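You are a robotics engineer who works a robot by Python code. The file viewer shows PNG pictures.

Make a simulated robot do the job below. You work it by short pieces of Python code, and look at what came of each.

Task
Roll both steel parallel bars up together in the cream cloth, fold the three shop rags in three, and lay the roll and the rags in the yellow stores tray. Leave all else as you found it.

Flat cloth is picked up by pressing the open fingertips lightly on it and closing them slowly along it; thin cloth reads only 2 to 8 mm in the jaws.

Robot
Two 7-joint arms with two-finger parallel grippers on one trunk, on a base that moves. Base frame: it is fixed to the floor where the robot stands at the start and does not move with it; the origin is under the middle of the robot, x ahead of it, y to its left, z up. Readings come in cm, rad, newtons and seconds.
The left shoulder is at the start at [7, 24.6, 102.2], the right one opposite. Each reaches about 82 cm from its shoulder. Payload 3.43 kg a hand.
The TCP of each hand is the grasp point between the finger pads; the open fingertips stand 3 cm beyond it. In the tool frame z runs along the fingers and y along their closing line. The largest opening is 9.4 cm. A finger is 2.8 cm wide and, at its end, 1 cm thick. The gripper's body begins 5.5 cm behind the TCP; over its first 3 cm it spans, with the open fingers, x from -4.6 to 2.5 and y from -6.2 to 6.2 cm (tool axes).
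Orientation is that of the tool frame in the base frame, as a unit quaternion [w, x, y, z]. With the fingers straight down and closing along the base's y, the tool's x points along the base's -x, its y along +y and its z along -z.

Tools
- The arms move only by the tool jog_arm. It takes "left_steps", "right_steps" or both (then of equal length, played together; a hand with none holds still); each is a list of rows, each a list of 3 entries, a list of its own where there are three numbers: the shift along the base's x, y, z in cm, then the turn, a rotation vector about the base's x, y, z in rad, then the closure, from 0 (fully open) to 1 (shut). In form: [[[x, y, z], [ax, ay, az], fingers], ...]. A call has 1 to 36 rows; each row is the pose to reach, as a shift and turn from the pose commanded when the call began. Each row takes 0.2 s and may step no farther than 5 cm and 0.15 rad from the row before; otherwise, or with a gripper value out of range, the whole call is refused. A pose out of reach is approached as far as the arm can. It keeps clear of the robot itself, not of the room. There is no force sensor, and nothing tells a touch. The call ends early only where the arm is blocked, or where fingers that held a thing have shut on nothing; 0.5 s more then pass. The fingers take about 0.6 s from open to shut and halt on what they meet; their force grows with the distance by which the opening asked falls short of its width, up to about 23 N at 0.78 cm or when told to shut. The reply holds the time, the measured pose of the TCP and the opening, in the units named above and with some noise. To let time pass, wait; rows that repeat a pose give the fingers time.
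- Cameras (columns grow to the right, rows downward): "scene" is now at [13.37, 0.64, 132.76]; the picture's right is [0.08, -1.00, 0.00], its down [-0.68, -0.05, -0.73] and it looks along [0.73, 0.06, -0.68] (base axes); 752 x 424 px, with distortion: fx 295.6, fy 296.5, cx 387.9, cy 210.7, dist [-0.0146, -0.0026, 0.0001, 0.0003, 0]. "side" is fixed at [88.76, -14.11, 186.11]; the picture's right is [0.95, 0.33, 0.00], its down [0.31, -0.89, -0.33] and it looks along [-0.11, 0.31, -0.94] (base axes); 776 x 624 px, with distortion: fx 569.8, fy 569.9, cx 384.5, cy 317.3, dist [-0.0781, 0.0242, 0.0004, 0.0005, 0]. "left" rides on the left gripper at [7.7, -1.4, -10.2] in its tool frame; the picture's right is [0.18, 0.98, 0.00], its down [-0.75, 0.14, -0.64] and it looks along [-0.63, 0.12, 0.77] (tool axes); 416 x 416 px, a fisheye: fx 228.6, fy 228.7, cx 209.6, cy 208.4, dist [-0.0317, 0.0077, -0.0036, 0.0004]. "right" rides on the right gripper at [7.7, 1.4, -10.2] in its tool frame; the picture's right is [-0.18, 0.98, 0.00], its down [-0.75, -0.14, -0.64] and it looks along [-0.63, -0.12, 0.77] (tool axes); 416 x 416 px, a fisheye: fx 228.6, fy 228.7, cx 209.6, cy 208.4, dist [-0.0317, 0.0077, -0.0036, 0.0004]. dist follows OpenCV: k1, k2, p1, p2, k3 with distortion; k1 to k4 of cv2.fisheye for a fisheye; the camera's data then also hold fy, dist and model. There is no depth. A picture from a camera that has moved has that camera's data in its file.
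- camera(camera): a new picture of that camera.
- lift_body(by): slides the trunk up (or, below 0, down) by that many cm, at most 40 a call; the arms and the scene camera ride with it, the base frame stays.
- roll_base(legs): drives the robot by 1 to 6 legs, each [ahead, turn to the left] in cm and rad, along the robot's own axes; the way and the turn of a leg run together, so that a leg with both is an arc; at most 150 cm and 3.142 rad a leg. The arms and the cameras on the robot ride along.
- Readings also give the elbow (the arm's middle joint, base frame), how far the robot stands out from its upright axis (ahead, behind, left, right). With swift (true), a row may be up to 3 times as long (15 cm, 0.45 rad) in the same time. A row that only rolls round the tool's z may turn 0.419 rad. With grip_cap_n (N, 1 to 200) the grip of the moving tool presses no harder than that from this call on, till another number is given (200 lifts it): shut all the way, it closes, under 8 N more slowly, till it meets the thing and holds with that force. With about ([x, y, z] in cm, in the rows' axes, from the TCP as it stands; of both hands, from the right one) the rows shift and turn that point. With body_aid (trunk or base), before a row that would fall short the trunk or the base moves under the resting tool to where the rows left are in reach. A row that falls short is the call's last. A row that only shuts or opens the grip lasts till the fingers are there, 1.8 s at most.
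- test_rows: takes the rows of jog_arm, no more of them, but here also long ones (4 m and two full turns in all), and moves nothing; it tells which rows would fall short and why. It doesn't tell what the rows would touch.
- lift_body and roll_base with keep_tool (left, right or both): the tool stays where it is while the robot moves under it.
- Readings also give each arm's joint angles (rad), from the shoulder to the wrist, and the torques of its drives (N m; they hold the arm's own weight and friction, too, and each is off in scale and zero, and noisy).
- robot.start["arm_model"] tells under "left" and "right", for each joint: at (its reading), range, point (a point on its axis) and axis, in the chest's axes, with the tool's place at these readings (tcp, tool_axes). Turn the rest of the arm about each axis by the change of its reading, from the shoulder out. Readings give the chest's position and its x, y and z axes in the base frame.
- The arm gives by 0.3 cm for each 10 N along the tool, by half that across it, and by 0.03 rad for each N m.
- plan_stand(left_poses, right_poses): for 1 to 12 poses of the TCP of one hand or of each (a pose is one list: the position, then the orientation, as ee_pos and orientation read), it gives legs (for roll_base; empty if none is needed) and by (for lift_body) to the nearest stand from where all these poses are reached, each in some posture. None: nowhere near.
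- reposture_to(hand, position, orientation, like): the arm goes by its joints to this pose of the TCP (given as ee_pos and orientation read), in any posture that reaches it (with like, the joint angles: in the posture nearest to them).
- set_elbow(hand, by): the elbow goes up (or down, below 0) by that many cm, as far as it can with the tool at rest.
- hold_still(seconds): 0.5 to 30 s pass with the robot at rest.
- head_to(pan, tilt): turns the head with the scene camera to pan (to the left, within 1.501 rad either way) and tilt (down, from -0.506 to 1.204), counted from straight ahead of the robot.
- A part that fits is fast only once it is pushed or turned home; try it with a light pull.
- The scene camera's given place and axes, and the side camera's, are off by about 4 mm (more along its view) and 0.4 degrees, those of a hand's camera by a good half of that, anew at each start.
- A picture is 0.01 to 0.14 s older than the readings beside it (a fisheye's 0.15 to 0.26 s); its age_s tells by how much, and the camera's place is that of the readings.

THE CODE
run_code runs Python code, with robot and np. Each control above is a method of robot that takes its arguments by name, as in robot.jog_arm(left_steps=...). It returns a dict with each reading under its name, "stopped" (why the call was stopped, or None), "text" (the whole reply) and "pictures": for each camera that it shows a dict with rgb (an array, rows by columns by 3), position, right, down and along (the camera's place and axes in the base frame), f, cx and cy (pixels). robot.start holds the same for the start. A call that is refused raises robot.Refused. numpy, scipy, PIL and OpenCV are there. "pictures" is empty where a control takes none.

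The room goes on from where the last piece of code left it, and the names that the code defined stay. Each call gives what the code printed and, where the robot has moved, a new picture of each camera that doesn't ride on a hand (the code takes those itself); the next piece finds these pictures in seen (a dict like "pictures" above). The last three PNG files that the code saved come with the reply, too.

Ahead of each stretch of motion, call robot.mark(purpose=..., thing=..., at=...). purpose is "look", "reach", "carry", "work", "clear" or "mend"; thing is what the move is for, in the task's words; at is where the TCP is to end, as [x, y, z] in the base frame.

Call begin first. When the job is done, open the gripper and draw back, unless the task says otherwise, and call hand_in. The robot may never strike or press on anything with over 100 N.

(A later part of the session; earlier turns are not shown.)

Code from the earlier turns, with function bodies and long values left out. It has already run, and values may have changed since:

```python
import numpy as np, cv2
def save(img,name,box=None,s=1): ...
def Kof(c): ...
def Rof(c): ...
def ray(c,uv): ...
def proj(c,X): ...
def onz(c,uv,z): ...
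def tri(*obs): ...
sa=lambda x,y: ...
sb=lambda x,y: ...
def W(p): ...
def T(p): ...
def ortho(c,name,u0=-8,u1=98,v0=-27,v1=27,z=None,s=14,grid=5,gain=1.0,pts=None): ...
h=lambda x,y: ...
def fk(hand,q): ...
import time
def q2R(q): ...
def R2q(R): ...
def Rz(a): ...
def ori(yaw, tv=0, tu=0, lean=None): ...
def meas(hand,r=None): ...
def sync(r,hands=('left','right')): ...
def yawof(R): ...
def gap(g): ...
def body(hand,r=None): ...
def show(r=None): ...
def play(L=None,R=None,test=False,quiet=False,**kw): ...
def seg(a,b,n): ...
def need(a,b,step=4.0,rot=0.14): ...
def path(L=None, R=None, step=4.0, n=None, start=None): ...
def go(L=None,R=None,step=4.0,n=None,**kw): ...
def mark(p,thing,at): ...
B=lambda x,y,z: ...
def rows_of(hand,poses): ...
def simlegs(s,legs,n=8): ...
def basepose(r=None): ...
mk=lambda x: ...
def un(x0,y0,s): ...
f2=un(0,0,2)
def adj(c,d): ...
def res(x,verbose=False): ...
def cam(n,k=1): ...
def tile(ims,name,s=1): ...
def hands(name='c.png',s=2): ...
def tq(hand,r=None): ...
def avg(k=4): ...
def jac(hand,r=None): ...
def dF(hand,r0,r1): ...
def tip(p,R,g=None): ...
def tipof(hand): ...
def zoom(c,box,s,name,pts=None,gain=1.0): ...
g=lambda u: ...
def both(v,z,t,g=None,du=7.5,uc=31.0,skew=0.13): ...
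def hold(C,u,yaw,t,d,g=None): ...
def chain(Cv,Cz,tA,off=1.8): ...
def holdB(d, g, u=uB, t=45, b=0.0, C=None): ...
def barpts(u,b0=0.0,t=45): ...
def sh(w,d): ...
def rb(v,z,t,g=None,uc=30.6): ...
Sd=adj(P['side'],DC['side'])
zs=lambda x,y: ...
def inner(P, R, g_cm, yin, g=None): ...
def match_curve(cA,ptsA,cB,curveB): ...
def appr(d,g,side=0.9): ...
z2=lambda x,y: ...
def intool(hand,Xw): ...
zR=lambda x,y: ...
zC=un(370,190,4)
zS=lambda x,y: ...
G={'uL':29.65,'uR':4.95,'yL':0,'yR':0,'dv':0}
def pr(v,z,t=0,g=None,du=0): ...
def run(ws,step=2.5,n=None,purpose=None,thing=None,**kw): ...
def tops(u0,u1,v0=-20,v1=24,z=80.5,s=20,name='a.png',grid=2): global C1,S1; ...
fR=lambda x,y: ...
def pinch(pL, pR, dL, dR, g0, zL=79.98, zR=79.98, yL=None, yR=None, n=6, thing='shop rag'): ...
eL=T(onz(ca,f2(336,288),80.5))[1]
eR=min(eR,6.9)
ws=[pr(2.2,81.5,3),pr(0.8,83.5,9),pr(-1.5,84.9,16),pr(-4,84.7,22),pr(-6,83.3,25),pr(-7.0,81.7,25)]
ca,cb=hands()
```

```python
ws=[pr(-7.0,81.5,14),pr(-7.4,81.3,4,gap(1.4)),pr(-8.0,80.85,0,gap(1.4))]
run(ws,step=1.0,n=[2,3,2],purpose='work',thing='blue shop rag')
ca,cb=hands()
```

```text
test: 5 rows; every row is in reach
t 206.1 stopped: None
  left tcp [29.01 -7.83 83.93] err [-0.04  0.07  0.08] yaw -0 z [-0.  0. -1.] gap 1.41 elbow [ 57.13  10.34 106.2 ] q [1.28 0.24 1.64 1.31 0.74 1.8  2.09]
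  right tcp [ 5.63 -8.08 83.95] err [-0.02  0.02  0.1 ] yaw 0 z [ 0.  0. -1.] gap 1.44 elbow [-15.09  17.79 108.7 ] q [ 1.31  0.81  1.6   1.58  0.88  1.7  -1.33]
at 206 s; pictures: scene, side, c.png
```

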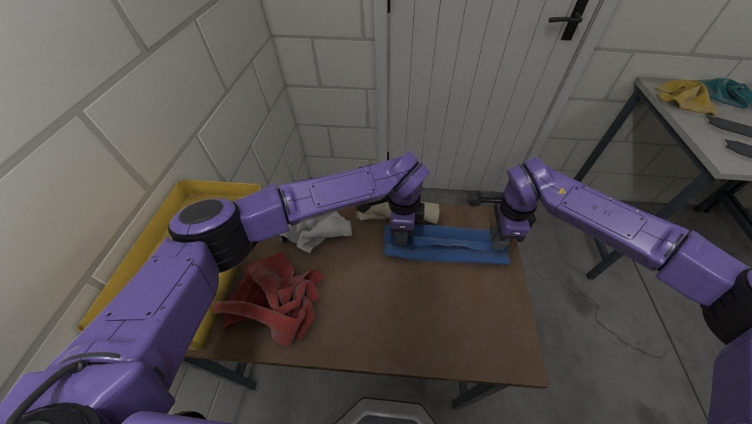

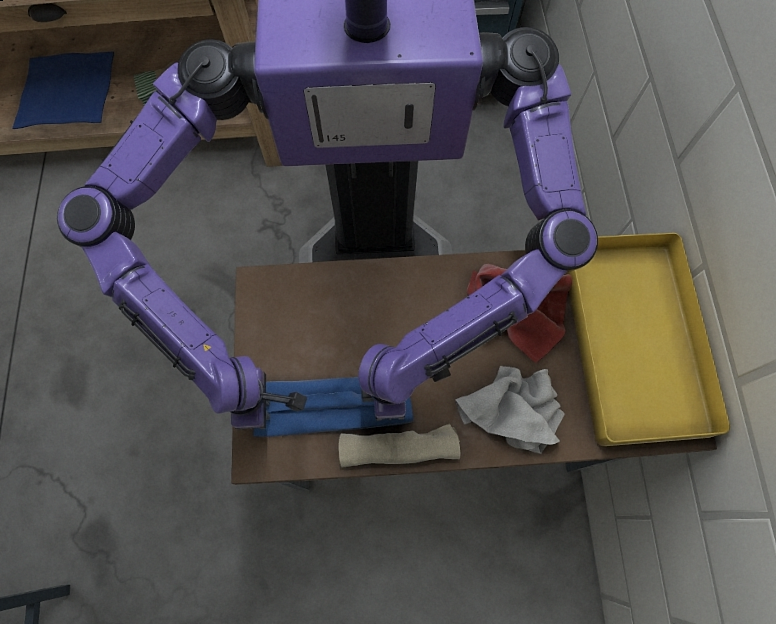

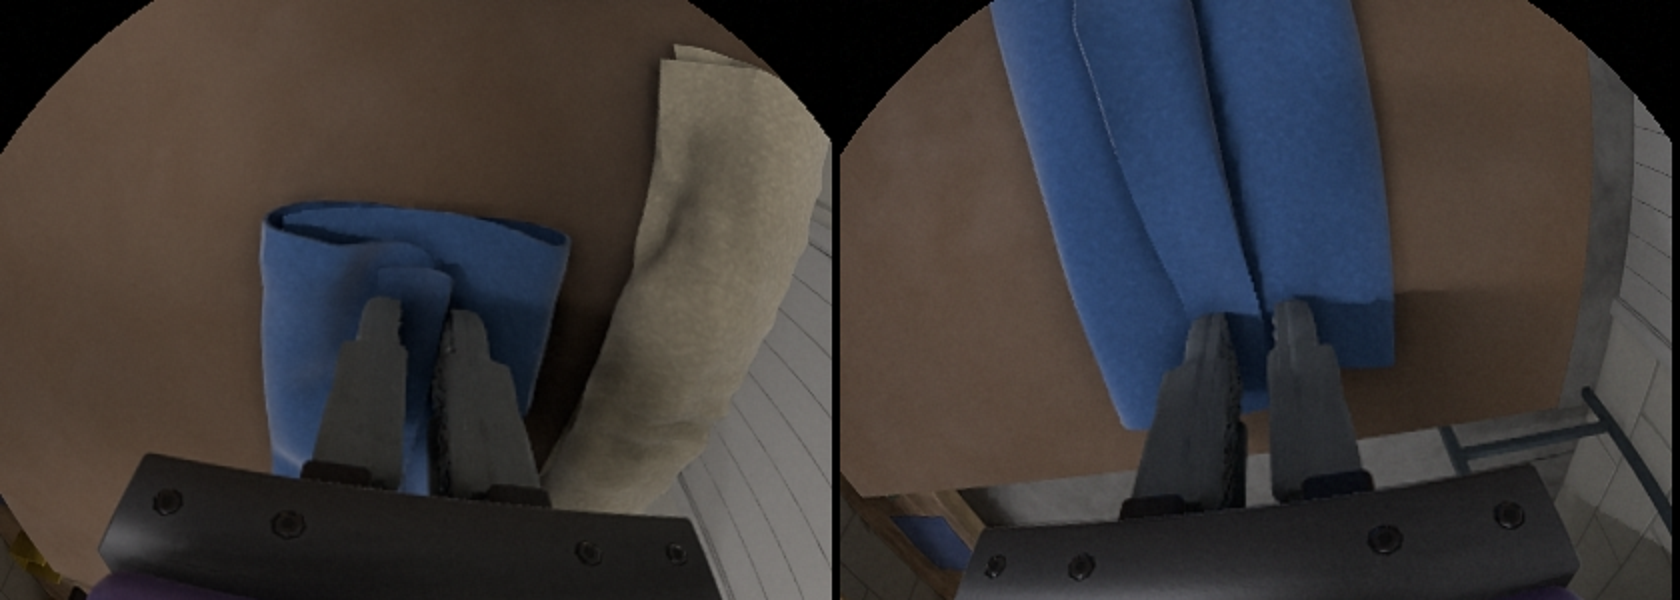

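```python
ws=[pr(-8.1,80.62,0),pr(-10,80.58,0),pr(-11.4,80.6,0),pr(-12.0,81.5,0),pr(-12.0,84.5,0)]
run(ws,step=[0.6,0.6,0.6,0.8,2])
ca,cb=hands(); tops(-2,38)
```

```text
test: 5 rows; every row is in reach
t 209.2 stopped: None
  left tcp [ 29.04 -11.89  87.52] err [-0.01  0.01  0.02] yaw -0 z [-0.  0. -1.] gap 1.41 elbow [ 54.94   9.52 108.7 ] q [1.37 0.17 1.65 1.12 0.8  1.84 1.95]
  right tcp [  5.62 -12.15  87.51] err [-0.03 -0.05  0.01] yaw 0 z [ 0.  0. -1.] gap 1.44 elbow [-12.97  15.6  110.5 ] q [ 1.41  0.71  1.58  1.4   0.93  1.76 -1.44]
at 209 s; pictures: scene, side, c.png, a.png
```

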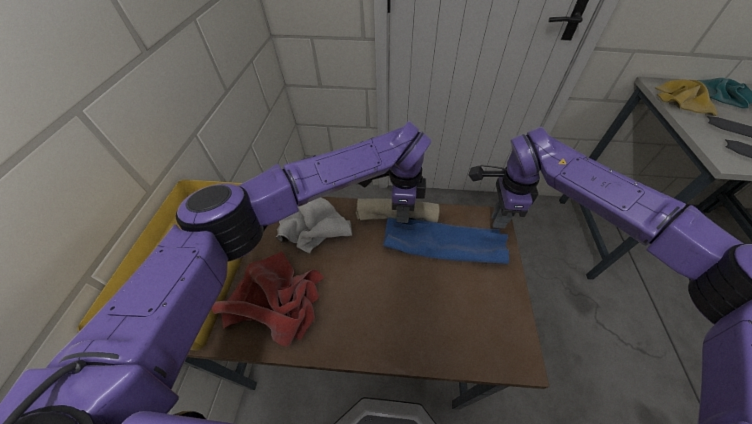

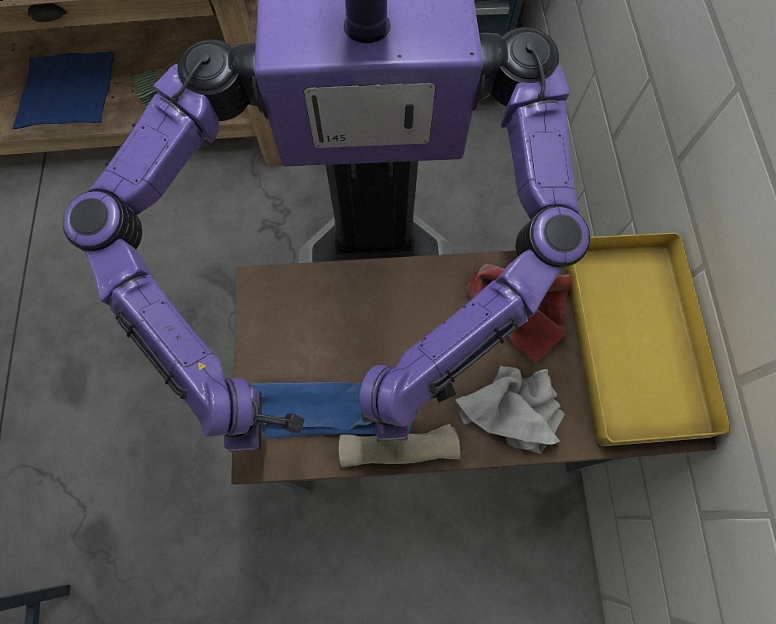

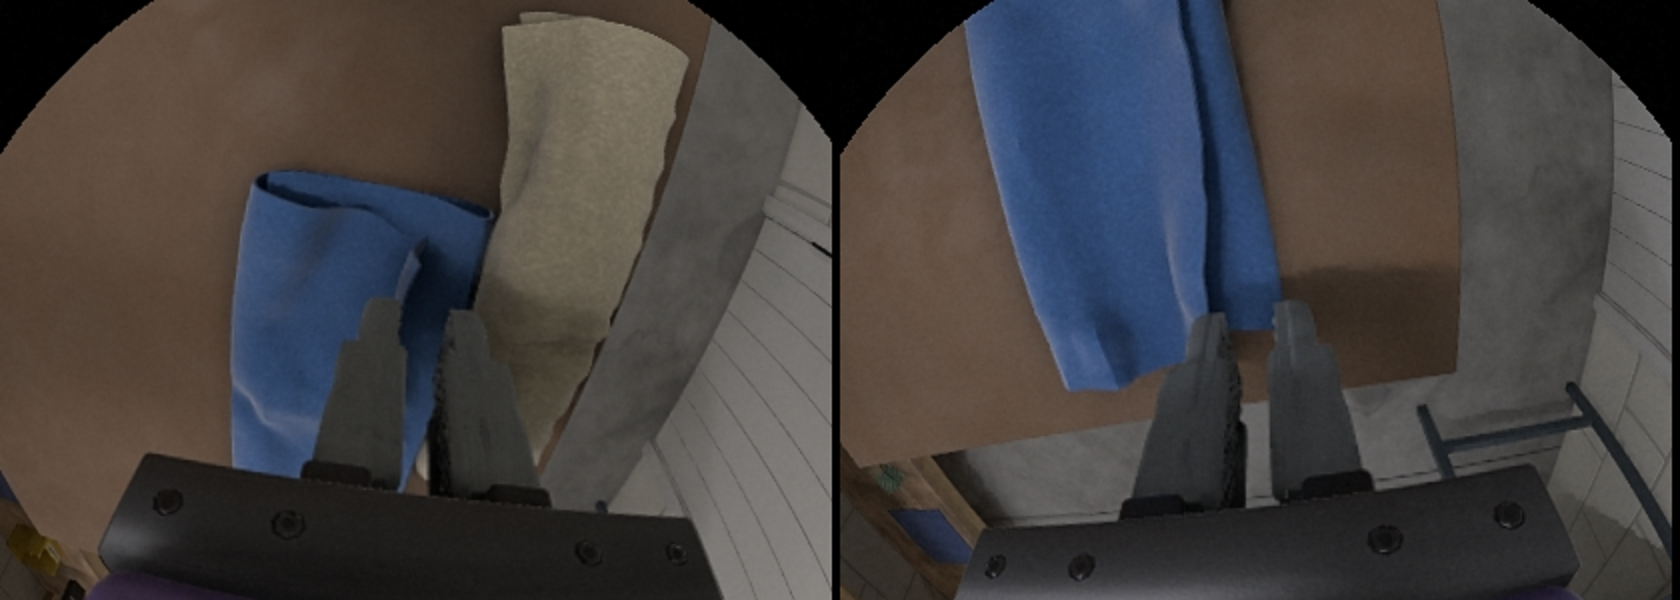

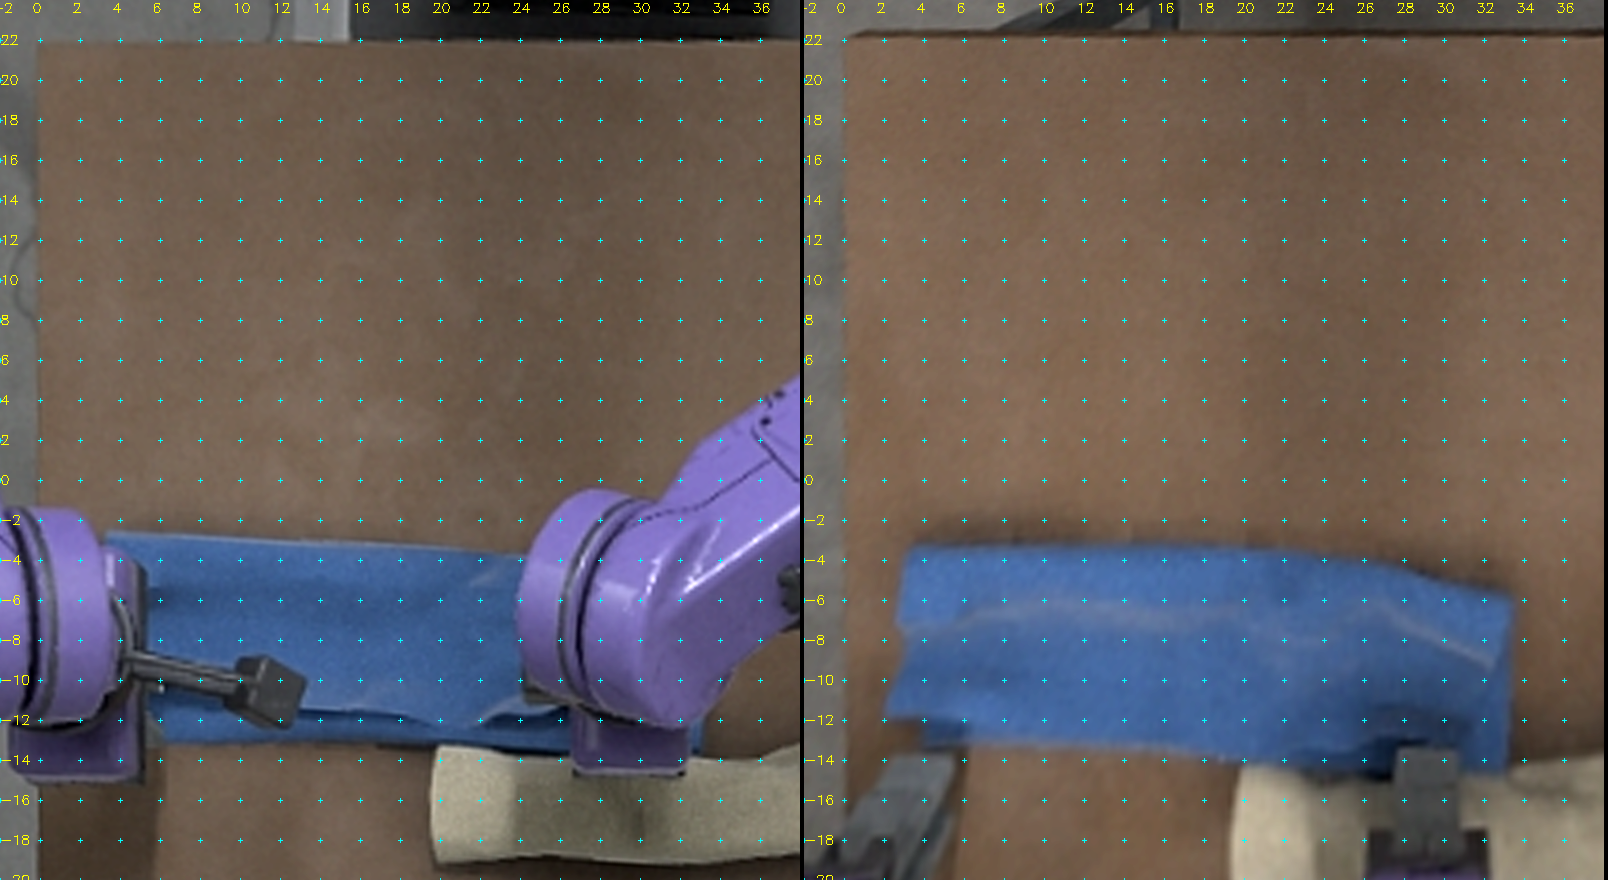

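```python
Rr=Rz(np.radians(20))@ori(0,0,85)
Lw=[tip([36,-9,89],ori(-2),gap(3.2)),tip([54,-2,88.5],ori(-5)),tip([58.1,0.0,84],ori(-5))]
Rw=[tip([6,-9,90],ori(0,0,12),gap(3.6)),tip([9,-3,99],Rz(np.radians(8))@ori(0,0,50)),tip([10,-2,102],Rz(np.radians(12))@ori(0,0,62))]
t=go(Lw,Rw,test=True)
if 'every row' in t['text']:
    mark('reach','red shop rag',[58.1,0,83])
    go(Lw,Rw,step=[4,4,3])
    ca=cam('left',2); S1=cam('side',2); C1=cam('scene',2)
    zoom(ca,(20,0,400,250),4,'c.png',gain=1.4); zoom(S1,(235,360,480,480),6,'a.png',gain=1.4)
```

```text
test: 10 rows; every row is in reach
t 212.0 stopped: None
  left tcp [58.06  0.01 87.01] err [-0.04  0.01  0.01] yaw -5 z [-0. -0. -1.] gap 3.22 elbow [ 79.5   25.48 111.  ] q [1.29 1.23 1.65 1.99 0.88 1.72 1.75]
  right tcp [  7.42  -2.63 103.46] err [ 0.01 -0.08  0.05] yaw 12 z [ 0.86  0.18 -0.47] gap 3.63 elbow [-21.01  25.14 109.3 ] q [ 1.14  1.12  2.06  1.65  1.93  1.69 -1.87]
at 212 s; pictures: scene, side, c.png, a.png
```

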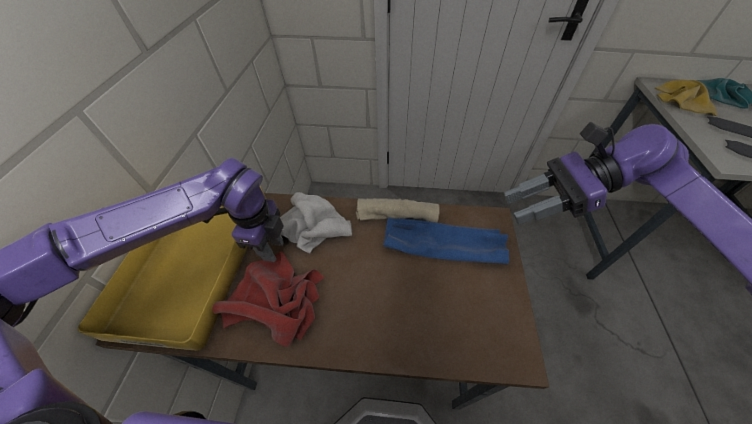

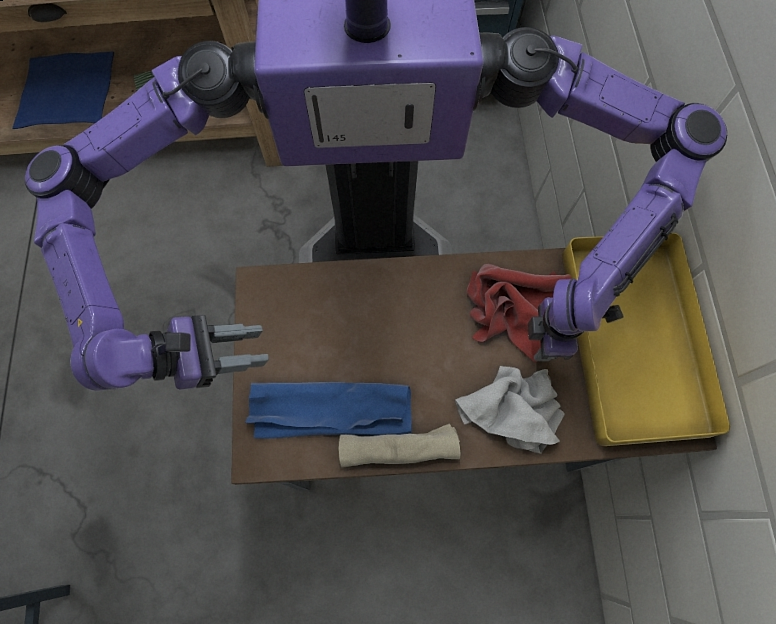

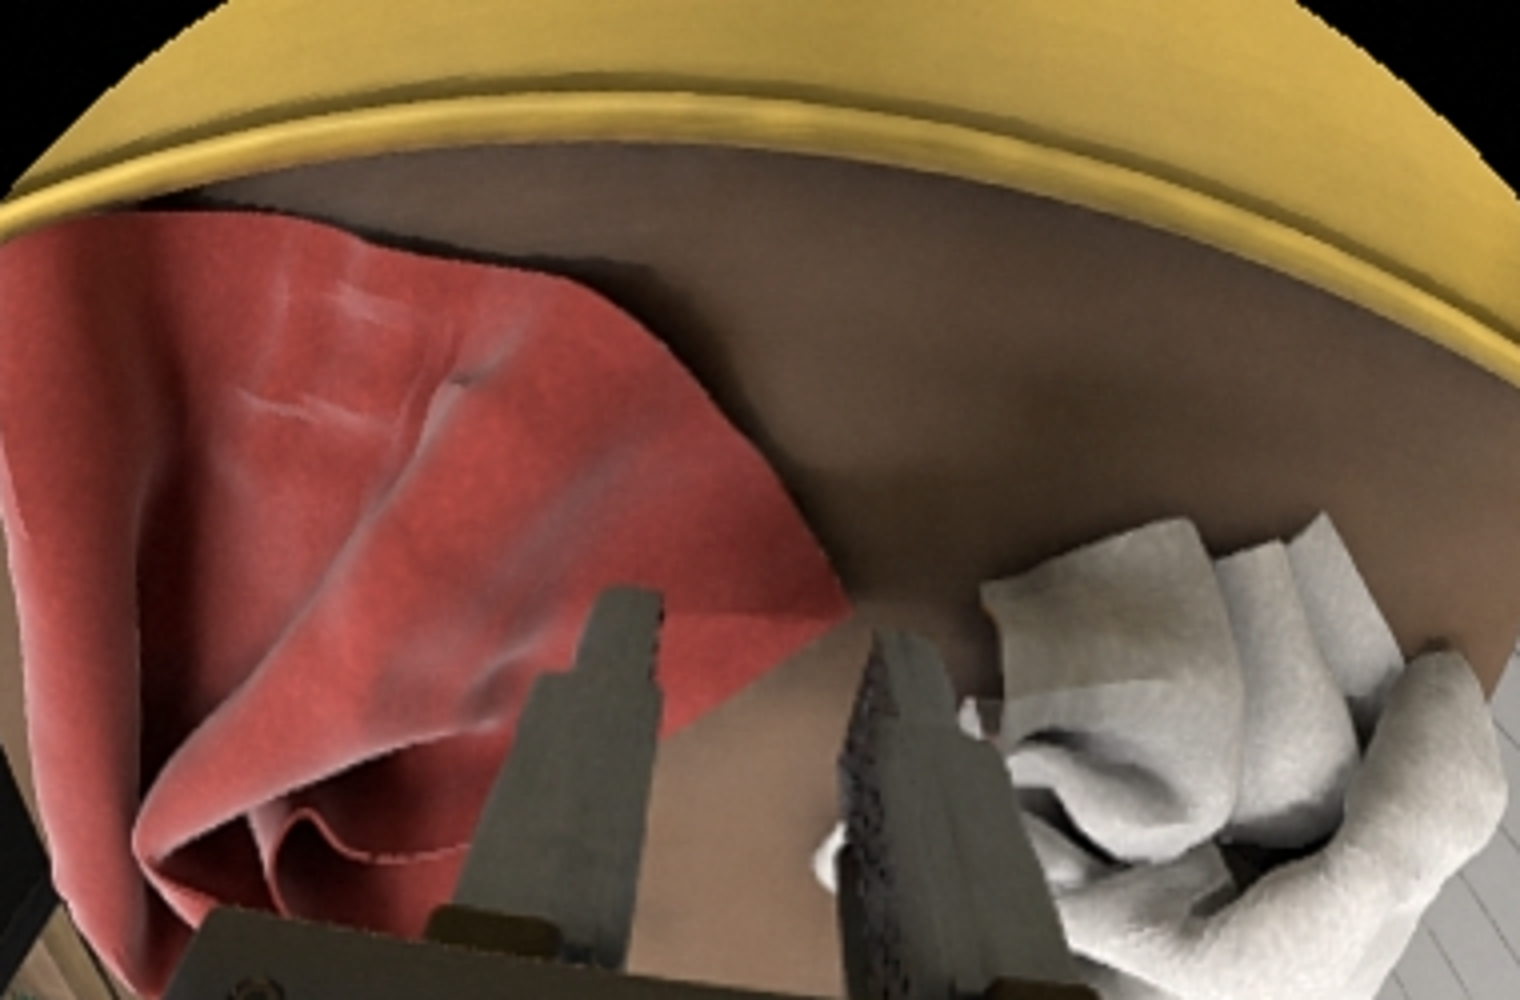

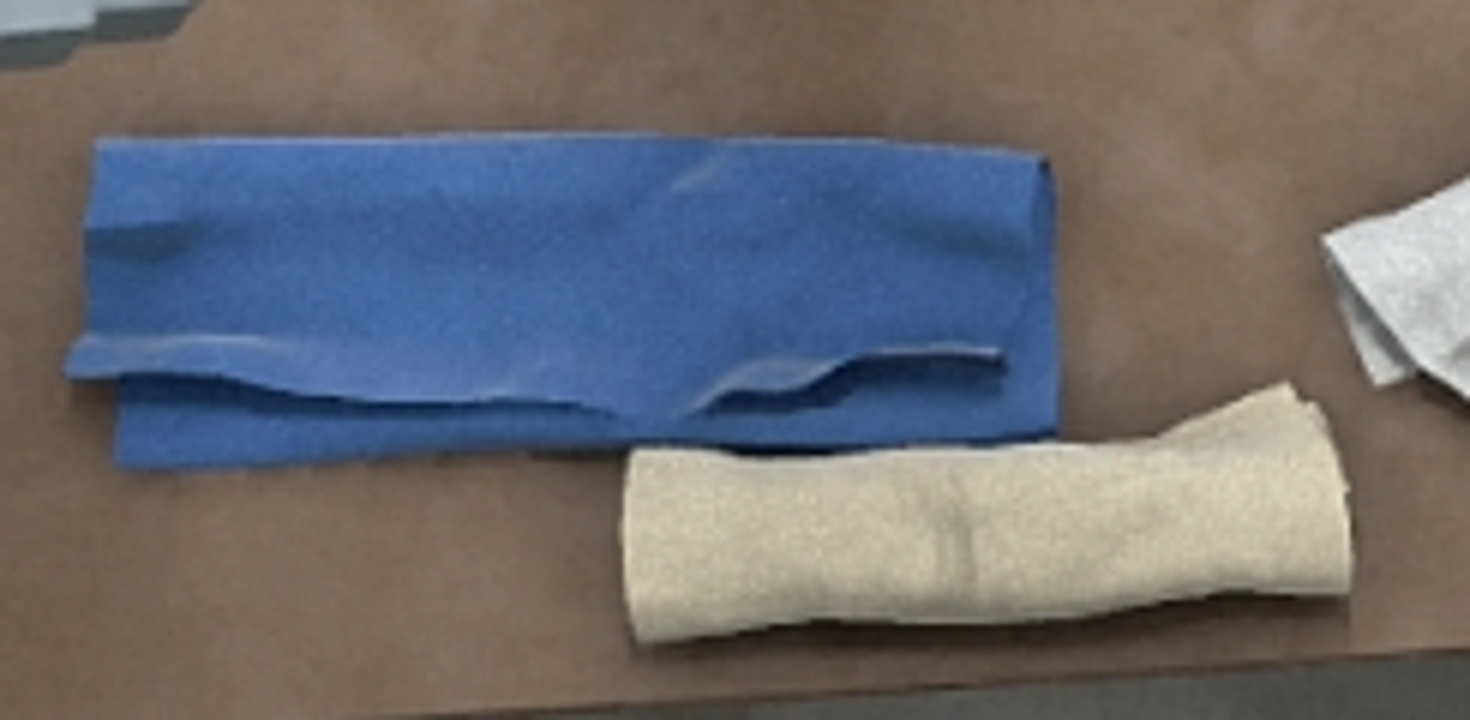

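```python
zL=un(20,0,4)
X,e=tri((ca,zL(853,607)),(Sd,sa(981,427))); rc=T(X); print(rc,e,[T(onz(ca,zL(*p),80.6))[:2] for p in [(760,450),(665,735)]])
d=np.array([np.cos(np.radians(85)),np.sin(np.radians(85)),0])
p0=rc+d*(1.8-0.4); p0[2]=79.92
mark('work','red shop rag',p0+[0,0,3])
go([tip(p0+[0,0,1.2],ori(-5),gap(3.6)),tip(p0,ori(-5))],None,step=[2,1],n=[2,2])
ca=cam('left'); i1=zoom(ca,(130,90,300,220),5,None,gain=1.5)
go([tip(p0+d*1.65,ori(-5),1),None],None,n=[8,1])
ca=cam('left'); tile([i1,zoom(ca,(130,90,300,220),5,None,gain=1.5)],'c.png')
```

```text
[58.11 -1.99 80.9 ] [0.02, 0.02] [array([61.06,  0.2 ]), array([54.42,  1.6 ])]
t 213.2 stopped: None
  left tcp [58.21 -0.54 83.16] err [-0.02  0.06  0.24] yaw -5 z [-0. -0. -1.] gap 3.63 elbow [ 78.88  24.77 109.8 ] q [1.23 1.19 1.61 1.92 0.87 1.62 1.77]
  right tcp [  7.38  -2.54 103.49] err [-0.02  0.01  0.08] yaw 12 z [ 0.86  0.18 -0.47] gap 3.63 elbow [-21.01  25.14 109.3 ] q [ 1.14  1.12  2.06  1.65  1.93  1.69 -1.87]
t 215.1 stopped: None
  left tcp [58.31  0.98 83.15] err [-0.07 -0.06  0.23] yaw -5 z [ 0.   -0.01 -1.  ] gap 0.26 elbow [ 79.57  25.89 110.1 ] q [1.22 1.23 1.61 1.99 0.86 1.61 1.81]
  right tcp [  7.35  -2.54 103.46] err [-0.06  0.01  0.05] yaw 12 z [ 0.86  0.18 -0.47] gap 3.63 elbow [-21.01  25.14 109.3 ] q [ 1.14  1.12  2.06  1.65  1.93  1.69 -1.87]
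at 215 s; pictures: scene, side, c.png
```

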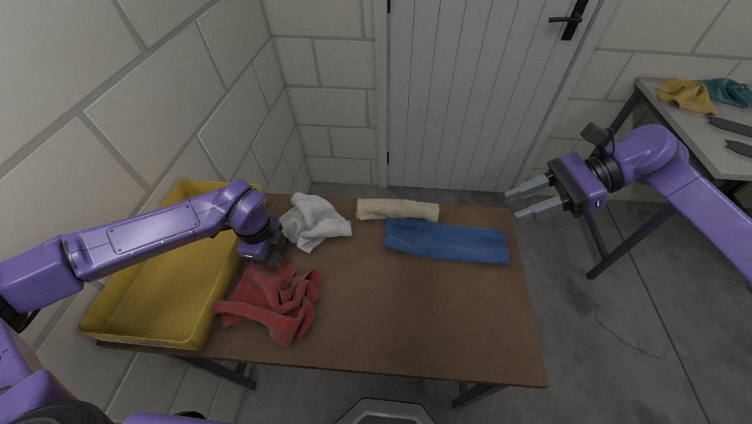

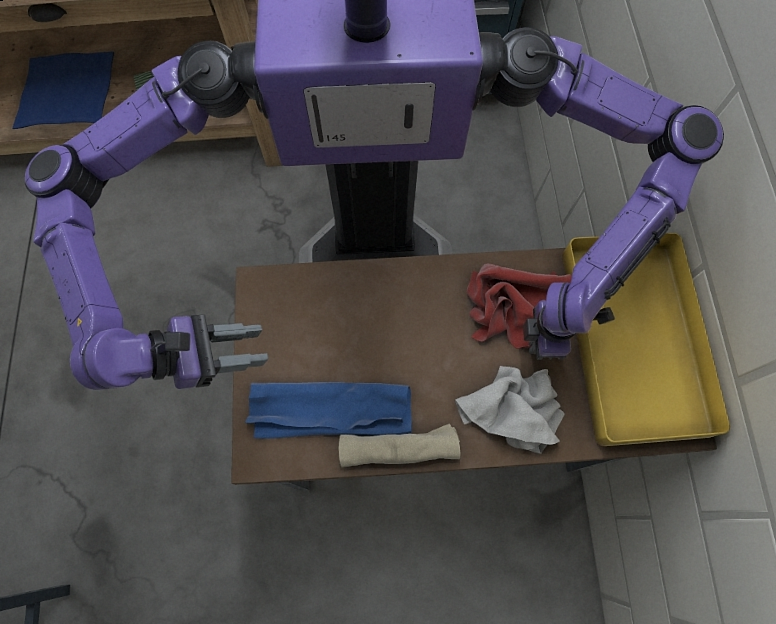

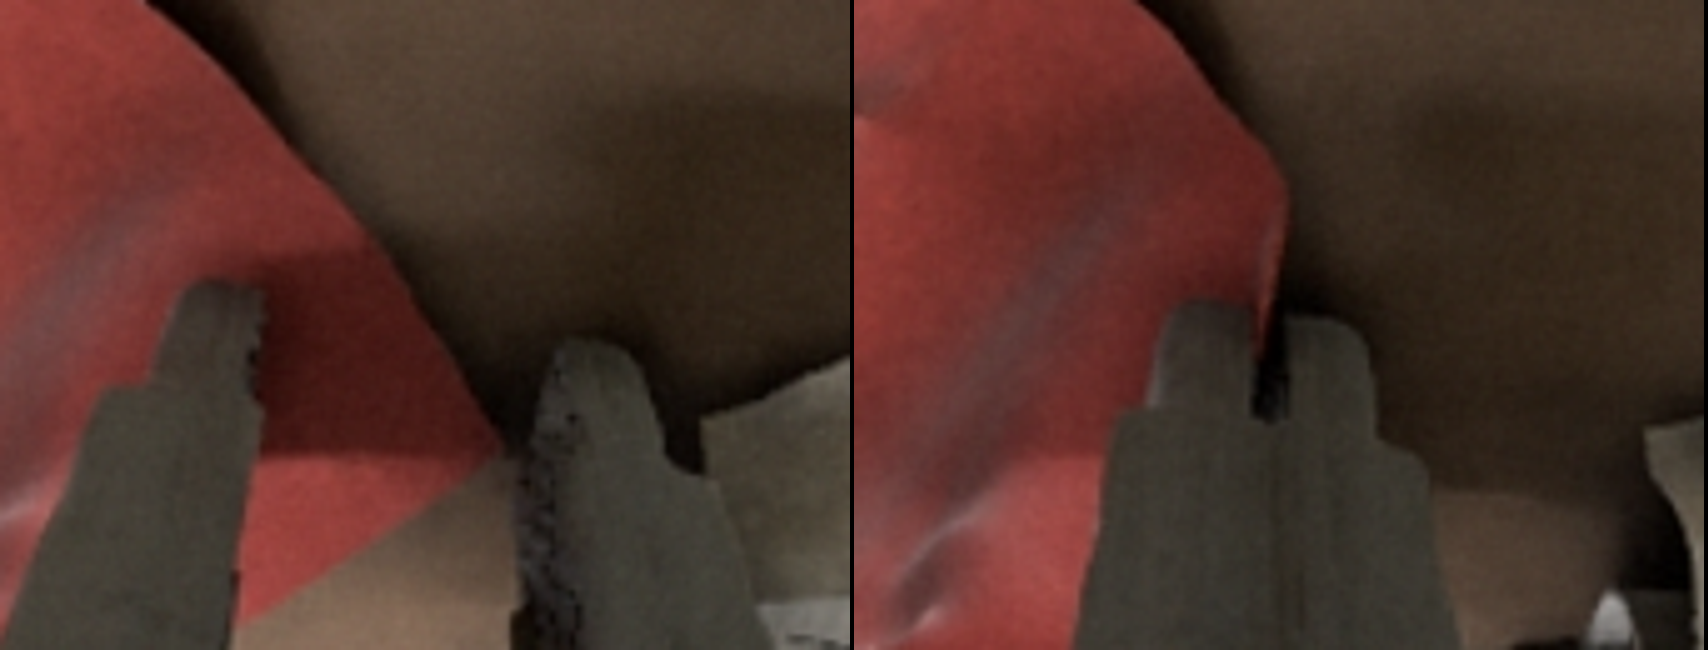

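```python
Lw=[tip([58,3,88],ori(-8)),tip([56,7,104],ori(-20)),tip([49,8,120],ori(-42)),tip([38,6,127],ori(-62)),tip([31,5,128],ori(-75))]
Rw=[None,None,tip([11,-1.5,103],Rz(np.radians(15))@ori(0,0,70)),tip([12,-1,104],Rz(np.radians(20))@ori(0,0,80)),tip([13,-0.5,104],Rz(np.radians(22))@ori(0,0,85))]
t=go(Lw,Rw,test=True)
def look4(cbox=(345,40,520,290),sbox=(280,200,470,380)):
    global ca,cb,C1,S1,zC,zS,zL,zR
    time.sleep(3.4)
    ca,cb=cam('left'),cam('right'); C1=cam('scene'); S1=cam('side')
    sc=860/(cbox[3]-cbox[1]); ss=860/(sbox[3]-sbox[1]); i1=zoom(C1,cbox,sc,None,gain=1.7); w=i1.shape[1]+4
    tile([i1,zoom(S1,sbox,ss,None,gain=1.4)],'a.png')
    tile([zoom(ca,(100,20,320,240),3.8,None,gain=1.4),zoom(cb,(100,20,320,240),3.8,None,gain=1.5)],'b.png')
    zC=un(cbox[0],cbox[1],sc); zS=lambda x,y: un(sbox[0],sbox[1],ss)(x-w,y); zL=un(100,20,3.8); zR=lambda x,y: un(100,20,3.8)(x-840,y)
if 'every row' in t['text']:
    mark('work','red shop rag',Lw[-1][0])
    go(Lw,Rw,step=[2.5,3.5,3.5,3,1.8]); look4()
```

```text
test: 19 rows; every row is in reach
t 220.2 stopped: None
  left tcp [ 30.93   5.08 131.02] err [-0.07  0.08  0.02] yaw -75 z [-0. -0. -1.] gap 0.26 elbow [ 58.02  18.96 135.8 ] q [2.42 0.27 1.53 1.29 1.33 2.53 0.42]
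  right tcp [ 10.25  -1.61 104.31] err [0.02 0.   0.05] yaw 21 z [ 0.92  0.38 -0.08] gap 3.63 elbow [-18.62  22.84 105.6 ] q [ 1.    0.97  2.12  1.51  2.15  1.86 -2.12]
at 225 s; pictures: scene, side, a.png, b.png
```

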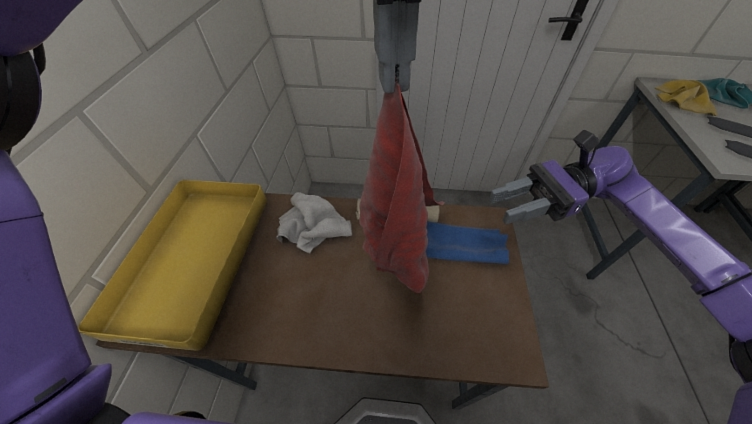

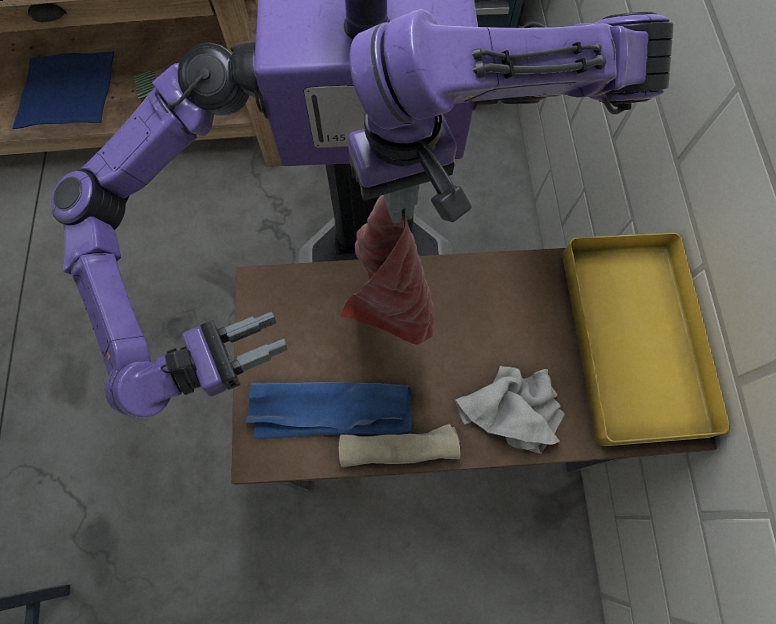

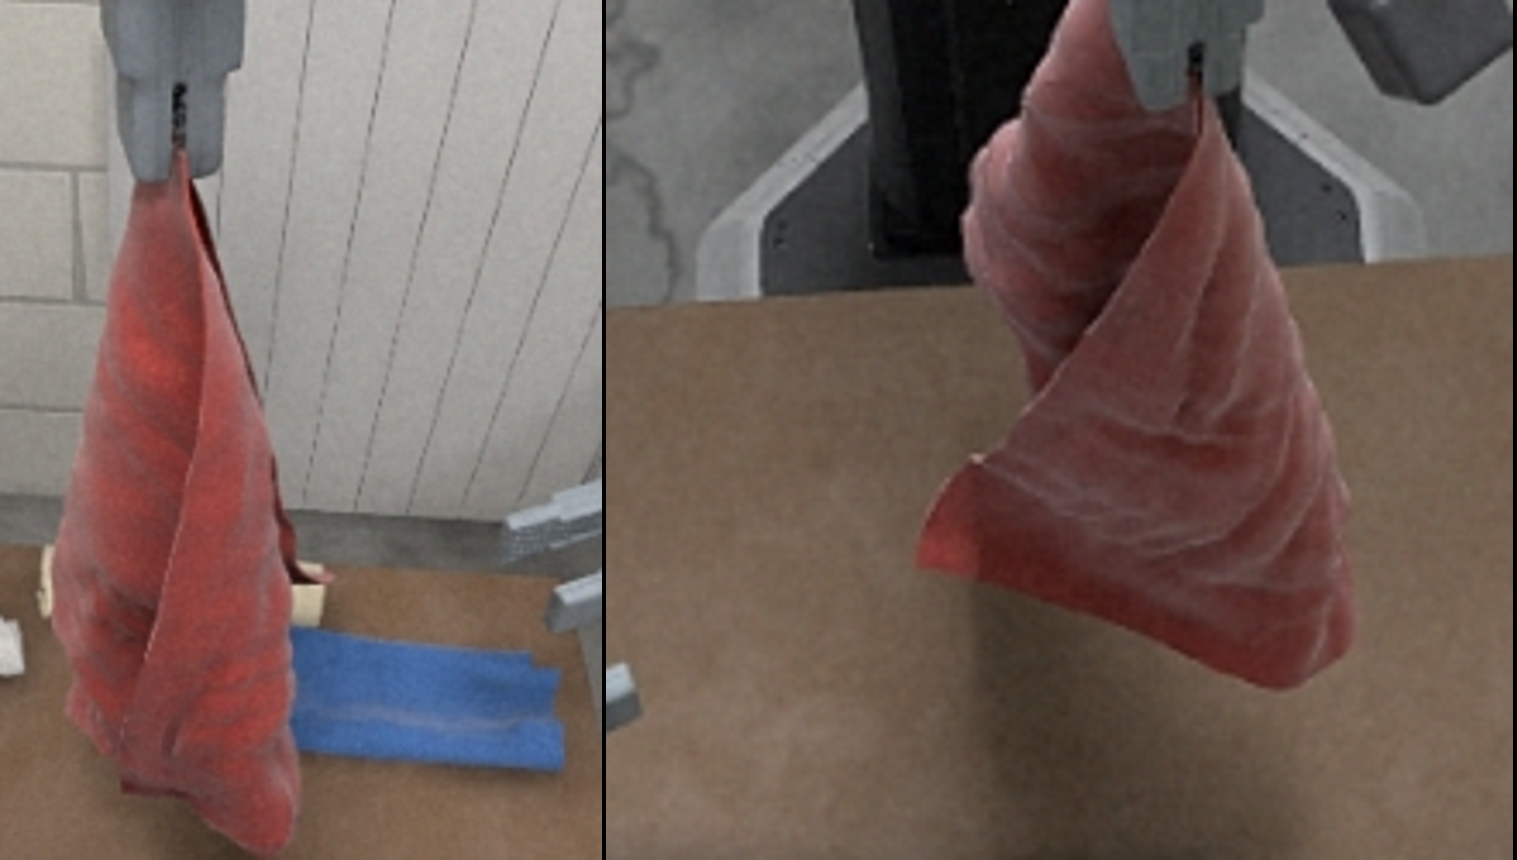

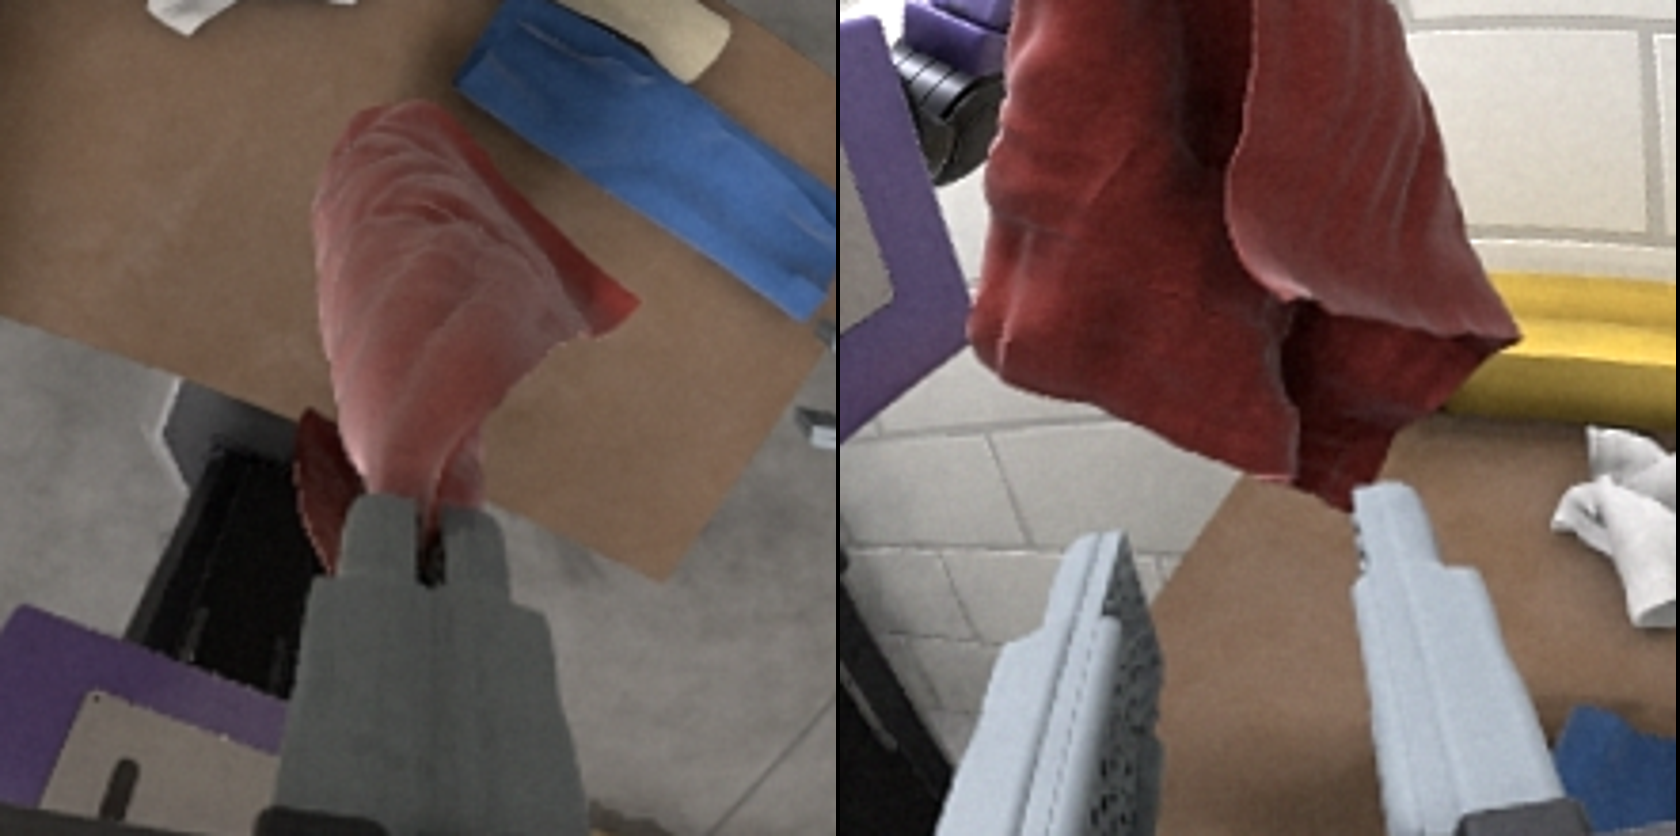

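```python
for n,o in {'tip':[(S1,zS(918,566)),(ca,zL(640,302)),(cb,zR(1522,340)),(C1,zC(333,578))],'kink':[(S1,zS(975,458)),(ca,zL(585,335)),(cb,zR(1290,297))],'kink2':[(S1,zS(935,505)),(ca,zL(615,328)),(cb,zR(1410,328))]}.items():
    X,e=tri(*o); print(n,T(X),e)
print('lower edge'); match_curve(ca,[zL(*p) for p in [(600,272),(560,235),(500,170)]],S1,[zS(*p) for p in [(918,566),(980,582),(1100,622),(1200,665),(1290,688)]])
print('free edge'); match_curve(cb,[zR(*p) for p in [(1250,270),(1228,200),(1245,120),(1255,20)]],S1,[zS(*p) for p in [(975,458),(1030,410),(1080,340),(1140,250),(1200,100)]])
```

```text
tip [ 22.79  -0.6  104.44] [1.39, 1.44, 3.36, 0.91]
kink [ 24.54   3.29 105.42] [0.87, 0.64, 0.68]
kink2 [ 23.45   1.3  105.04] [1.3, 1.16, 2.3]
lower edge
[ 24.38   0.5  104.1 ] [0.0, 0.0]
[ 26.53  -0.07 103.27] [0.01, 0.01]
[ 30.07  -1.46 102.53] [0.0, 0.0]
free edge
[ 25.28   4.1  105.75] [0.0, 0.0]
[ 27.36   5.29 107.63] [0.0, 0.0]
[ 27.34   4.16 110.21] [0.0, 0.0]
[ 27.77   3.35 113.41] [0.0, 0.0]
at 225 s; pictures: none, as the robot has not moved
```

```python
look4()
```

```text
at 226 s; pictures: a.png, b.png
```

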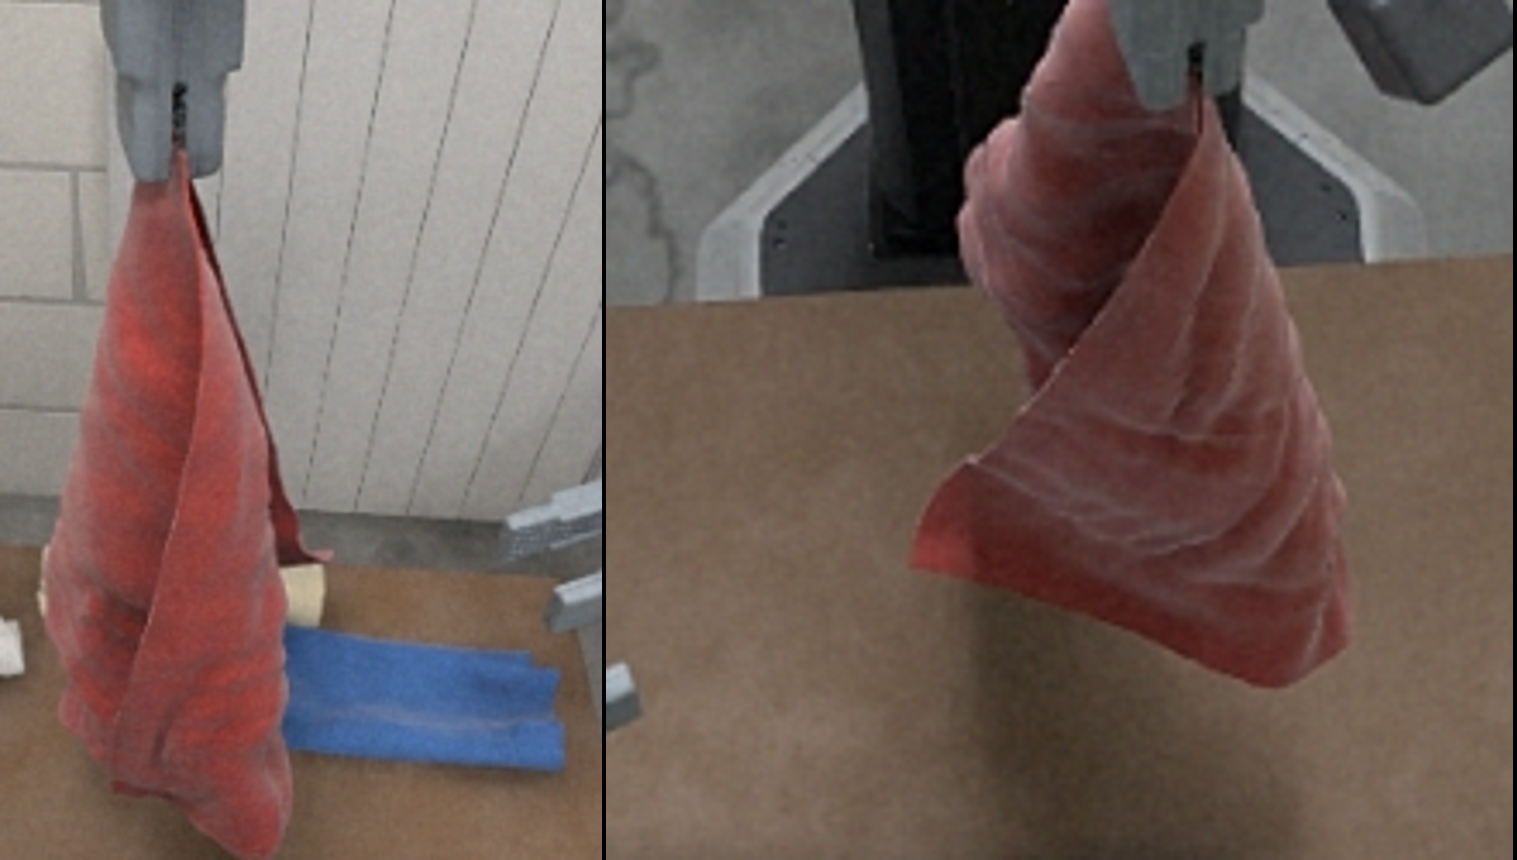

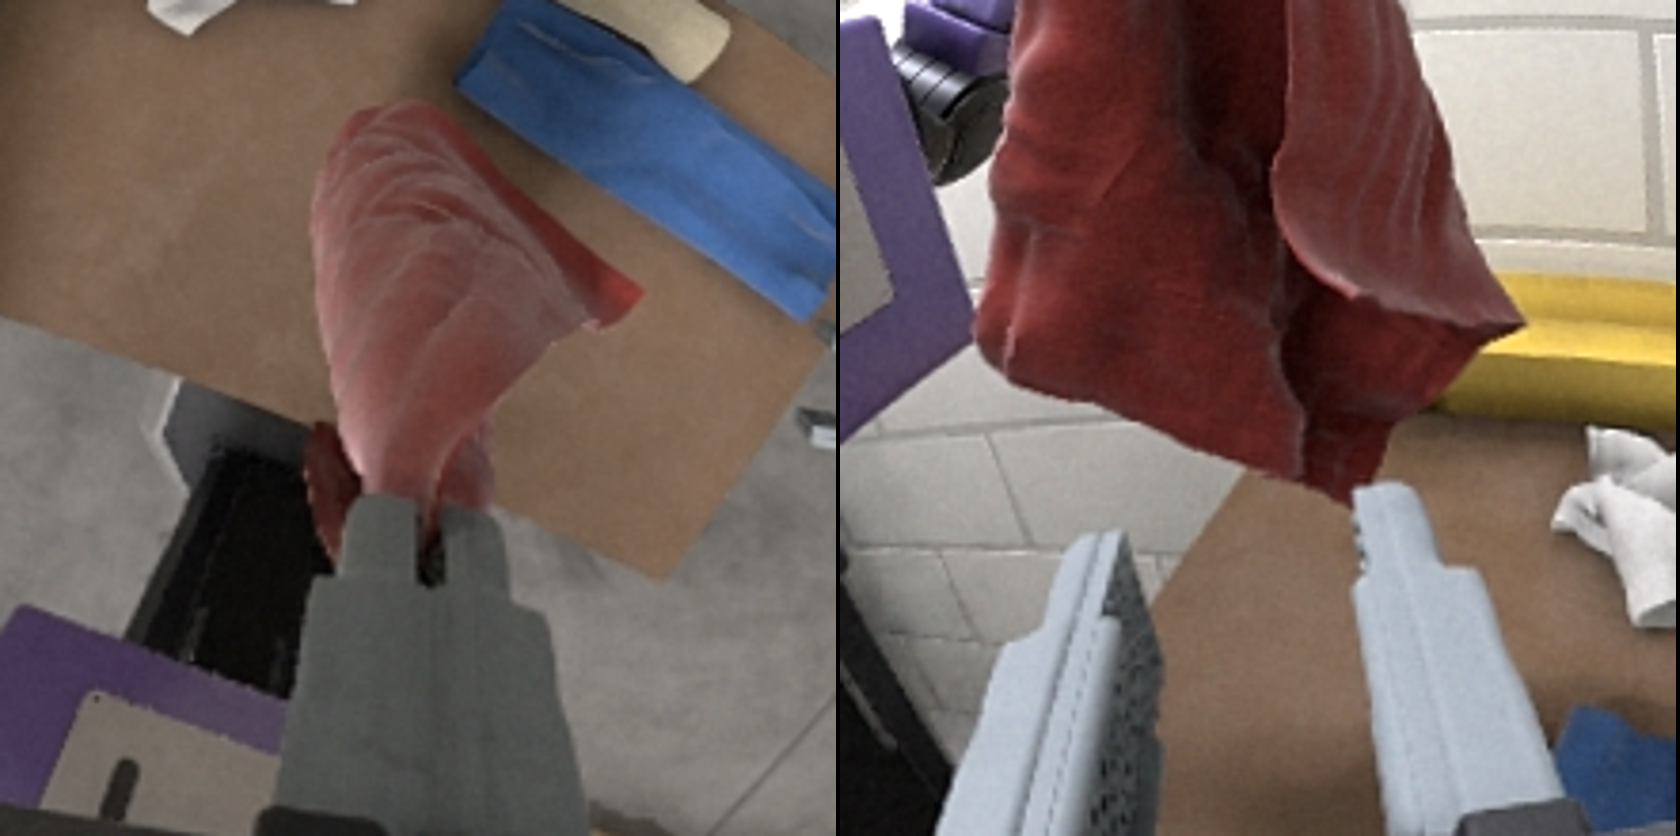

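```python
toR=lambda X:(proj(cb,X)-[100,20]+.5)*3.8+[840,0]
for n,o in {'tip':[(S1,zS(910,567)),(ca,zL(644,294)),(C1,zC(334,552))],'kink':[(S1,zS(966,462)),(ca,zL(600,329))],'kink0':[(S1,zS(1000,440)),(ca,zL(552,345))],'far':[(S1,zS(1280,688)),(ca,zL(420,100))]}.items():
    X,e=tri(*o); print(n,T(X),e,toR(X))
print('lower edge'); match_curve(ca,[zL(*p) for p in [(605,262),(560,220),(500,160)]],S1,[zS(*p) for p in [(910,567),(980,582),(1100,622),(1200,665),(1280,688)]])
print('free edge'); match_curve(cb,[zR(*p) for p in [(1330,285),(1300,260),(1275,200),(1285,120),(1290,20)]],S1,[zS(*p) for p in [(910,567),(930,505),(966,462),(1030,410),(1080,340),(1140,250),(1200,100)]])
```

```text
tip [ 22.86   0.26 106.06] [0.01, 0.03, 0.02] [1352.33  278.93]
kink [ 24.91   2.02 110.23] [0.0, 0.0] [1285.71  122.41]
kink0 [ 25.8    3.63 108.25] [0.2, 0.2] [1255.66  187.3 ]
far [ 34.52  -2.88 100.96] [0.0, 0.0] [1529.85  314.87]
lower edge
[ 24.76  -0.07 105.4 ] [0.0, 0.0]
[ 27.1   -0.72 104.5 ] [0.0, 0.0]
[ 30.37  -1.88 103.31] [0.01, 0.01]
free edge
[ 23.07   0.95 105.83] [0.0, 0.0]
[ 23.49   1.81 106.47] [0.0, 0.0]
[ 24.61   2.63 108.01] [0.0, 0.0]
[ 24.97   2.03 110.28] [0.0, 0.0]
[ 26.18   1.76 113.18] [0.0, 0.0]
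at 226 s; pictures: none, as the robot has not moved
```

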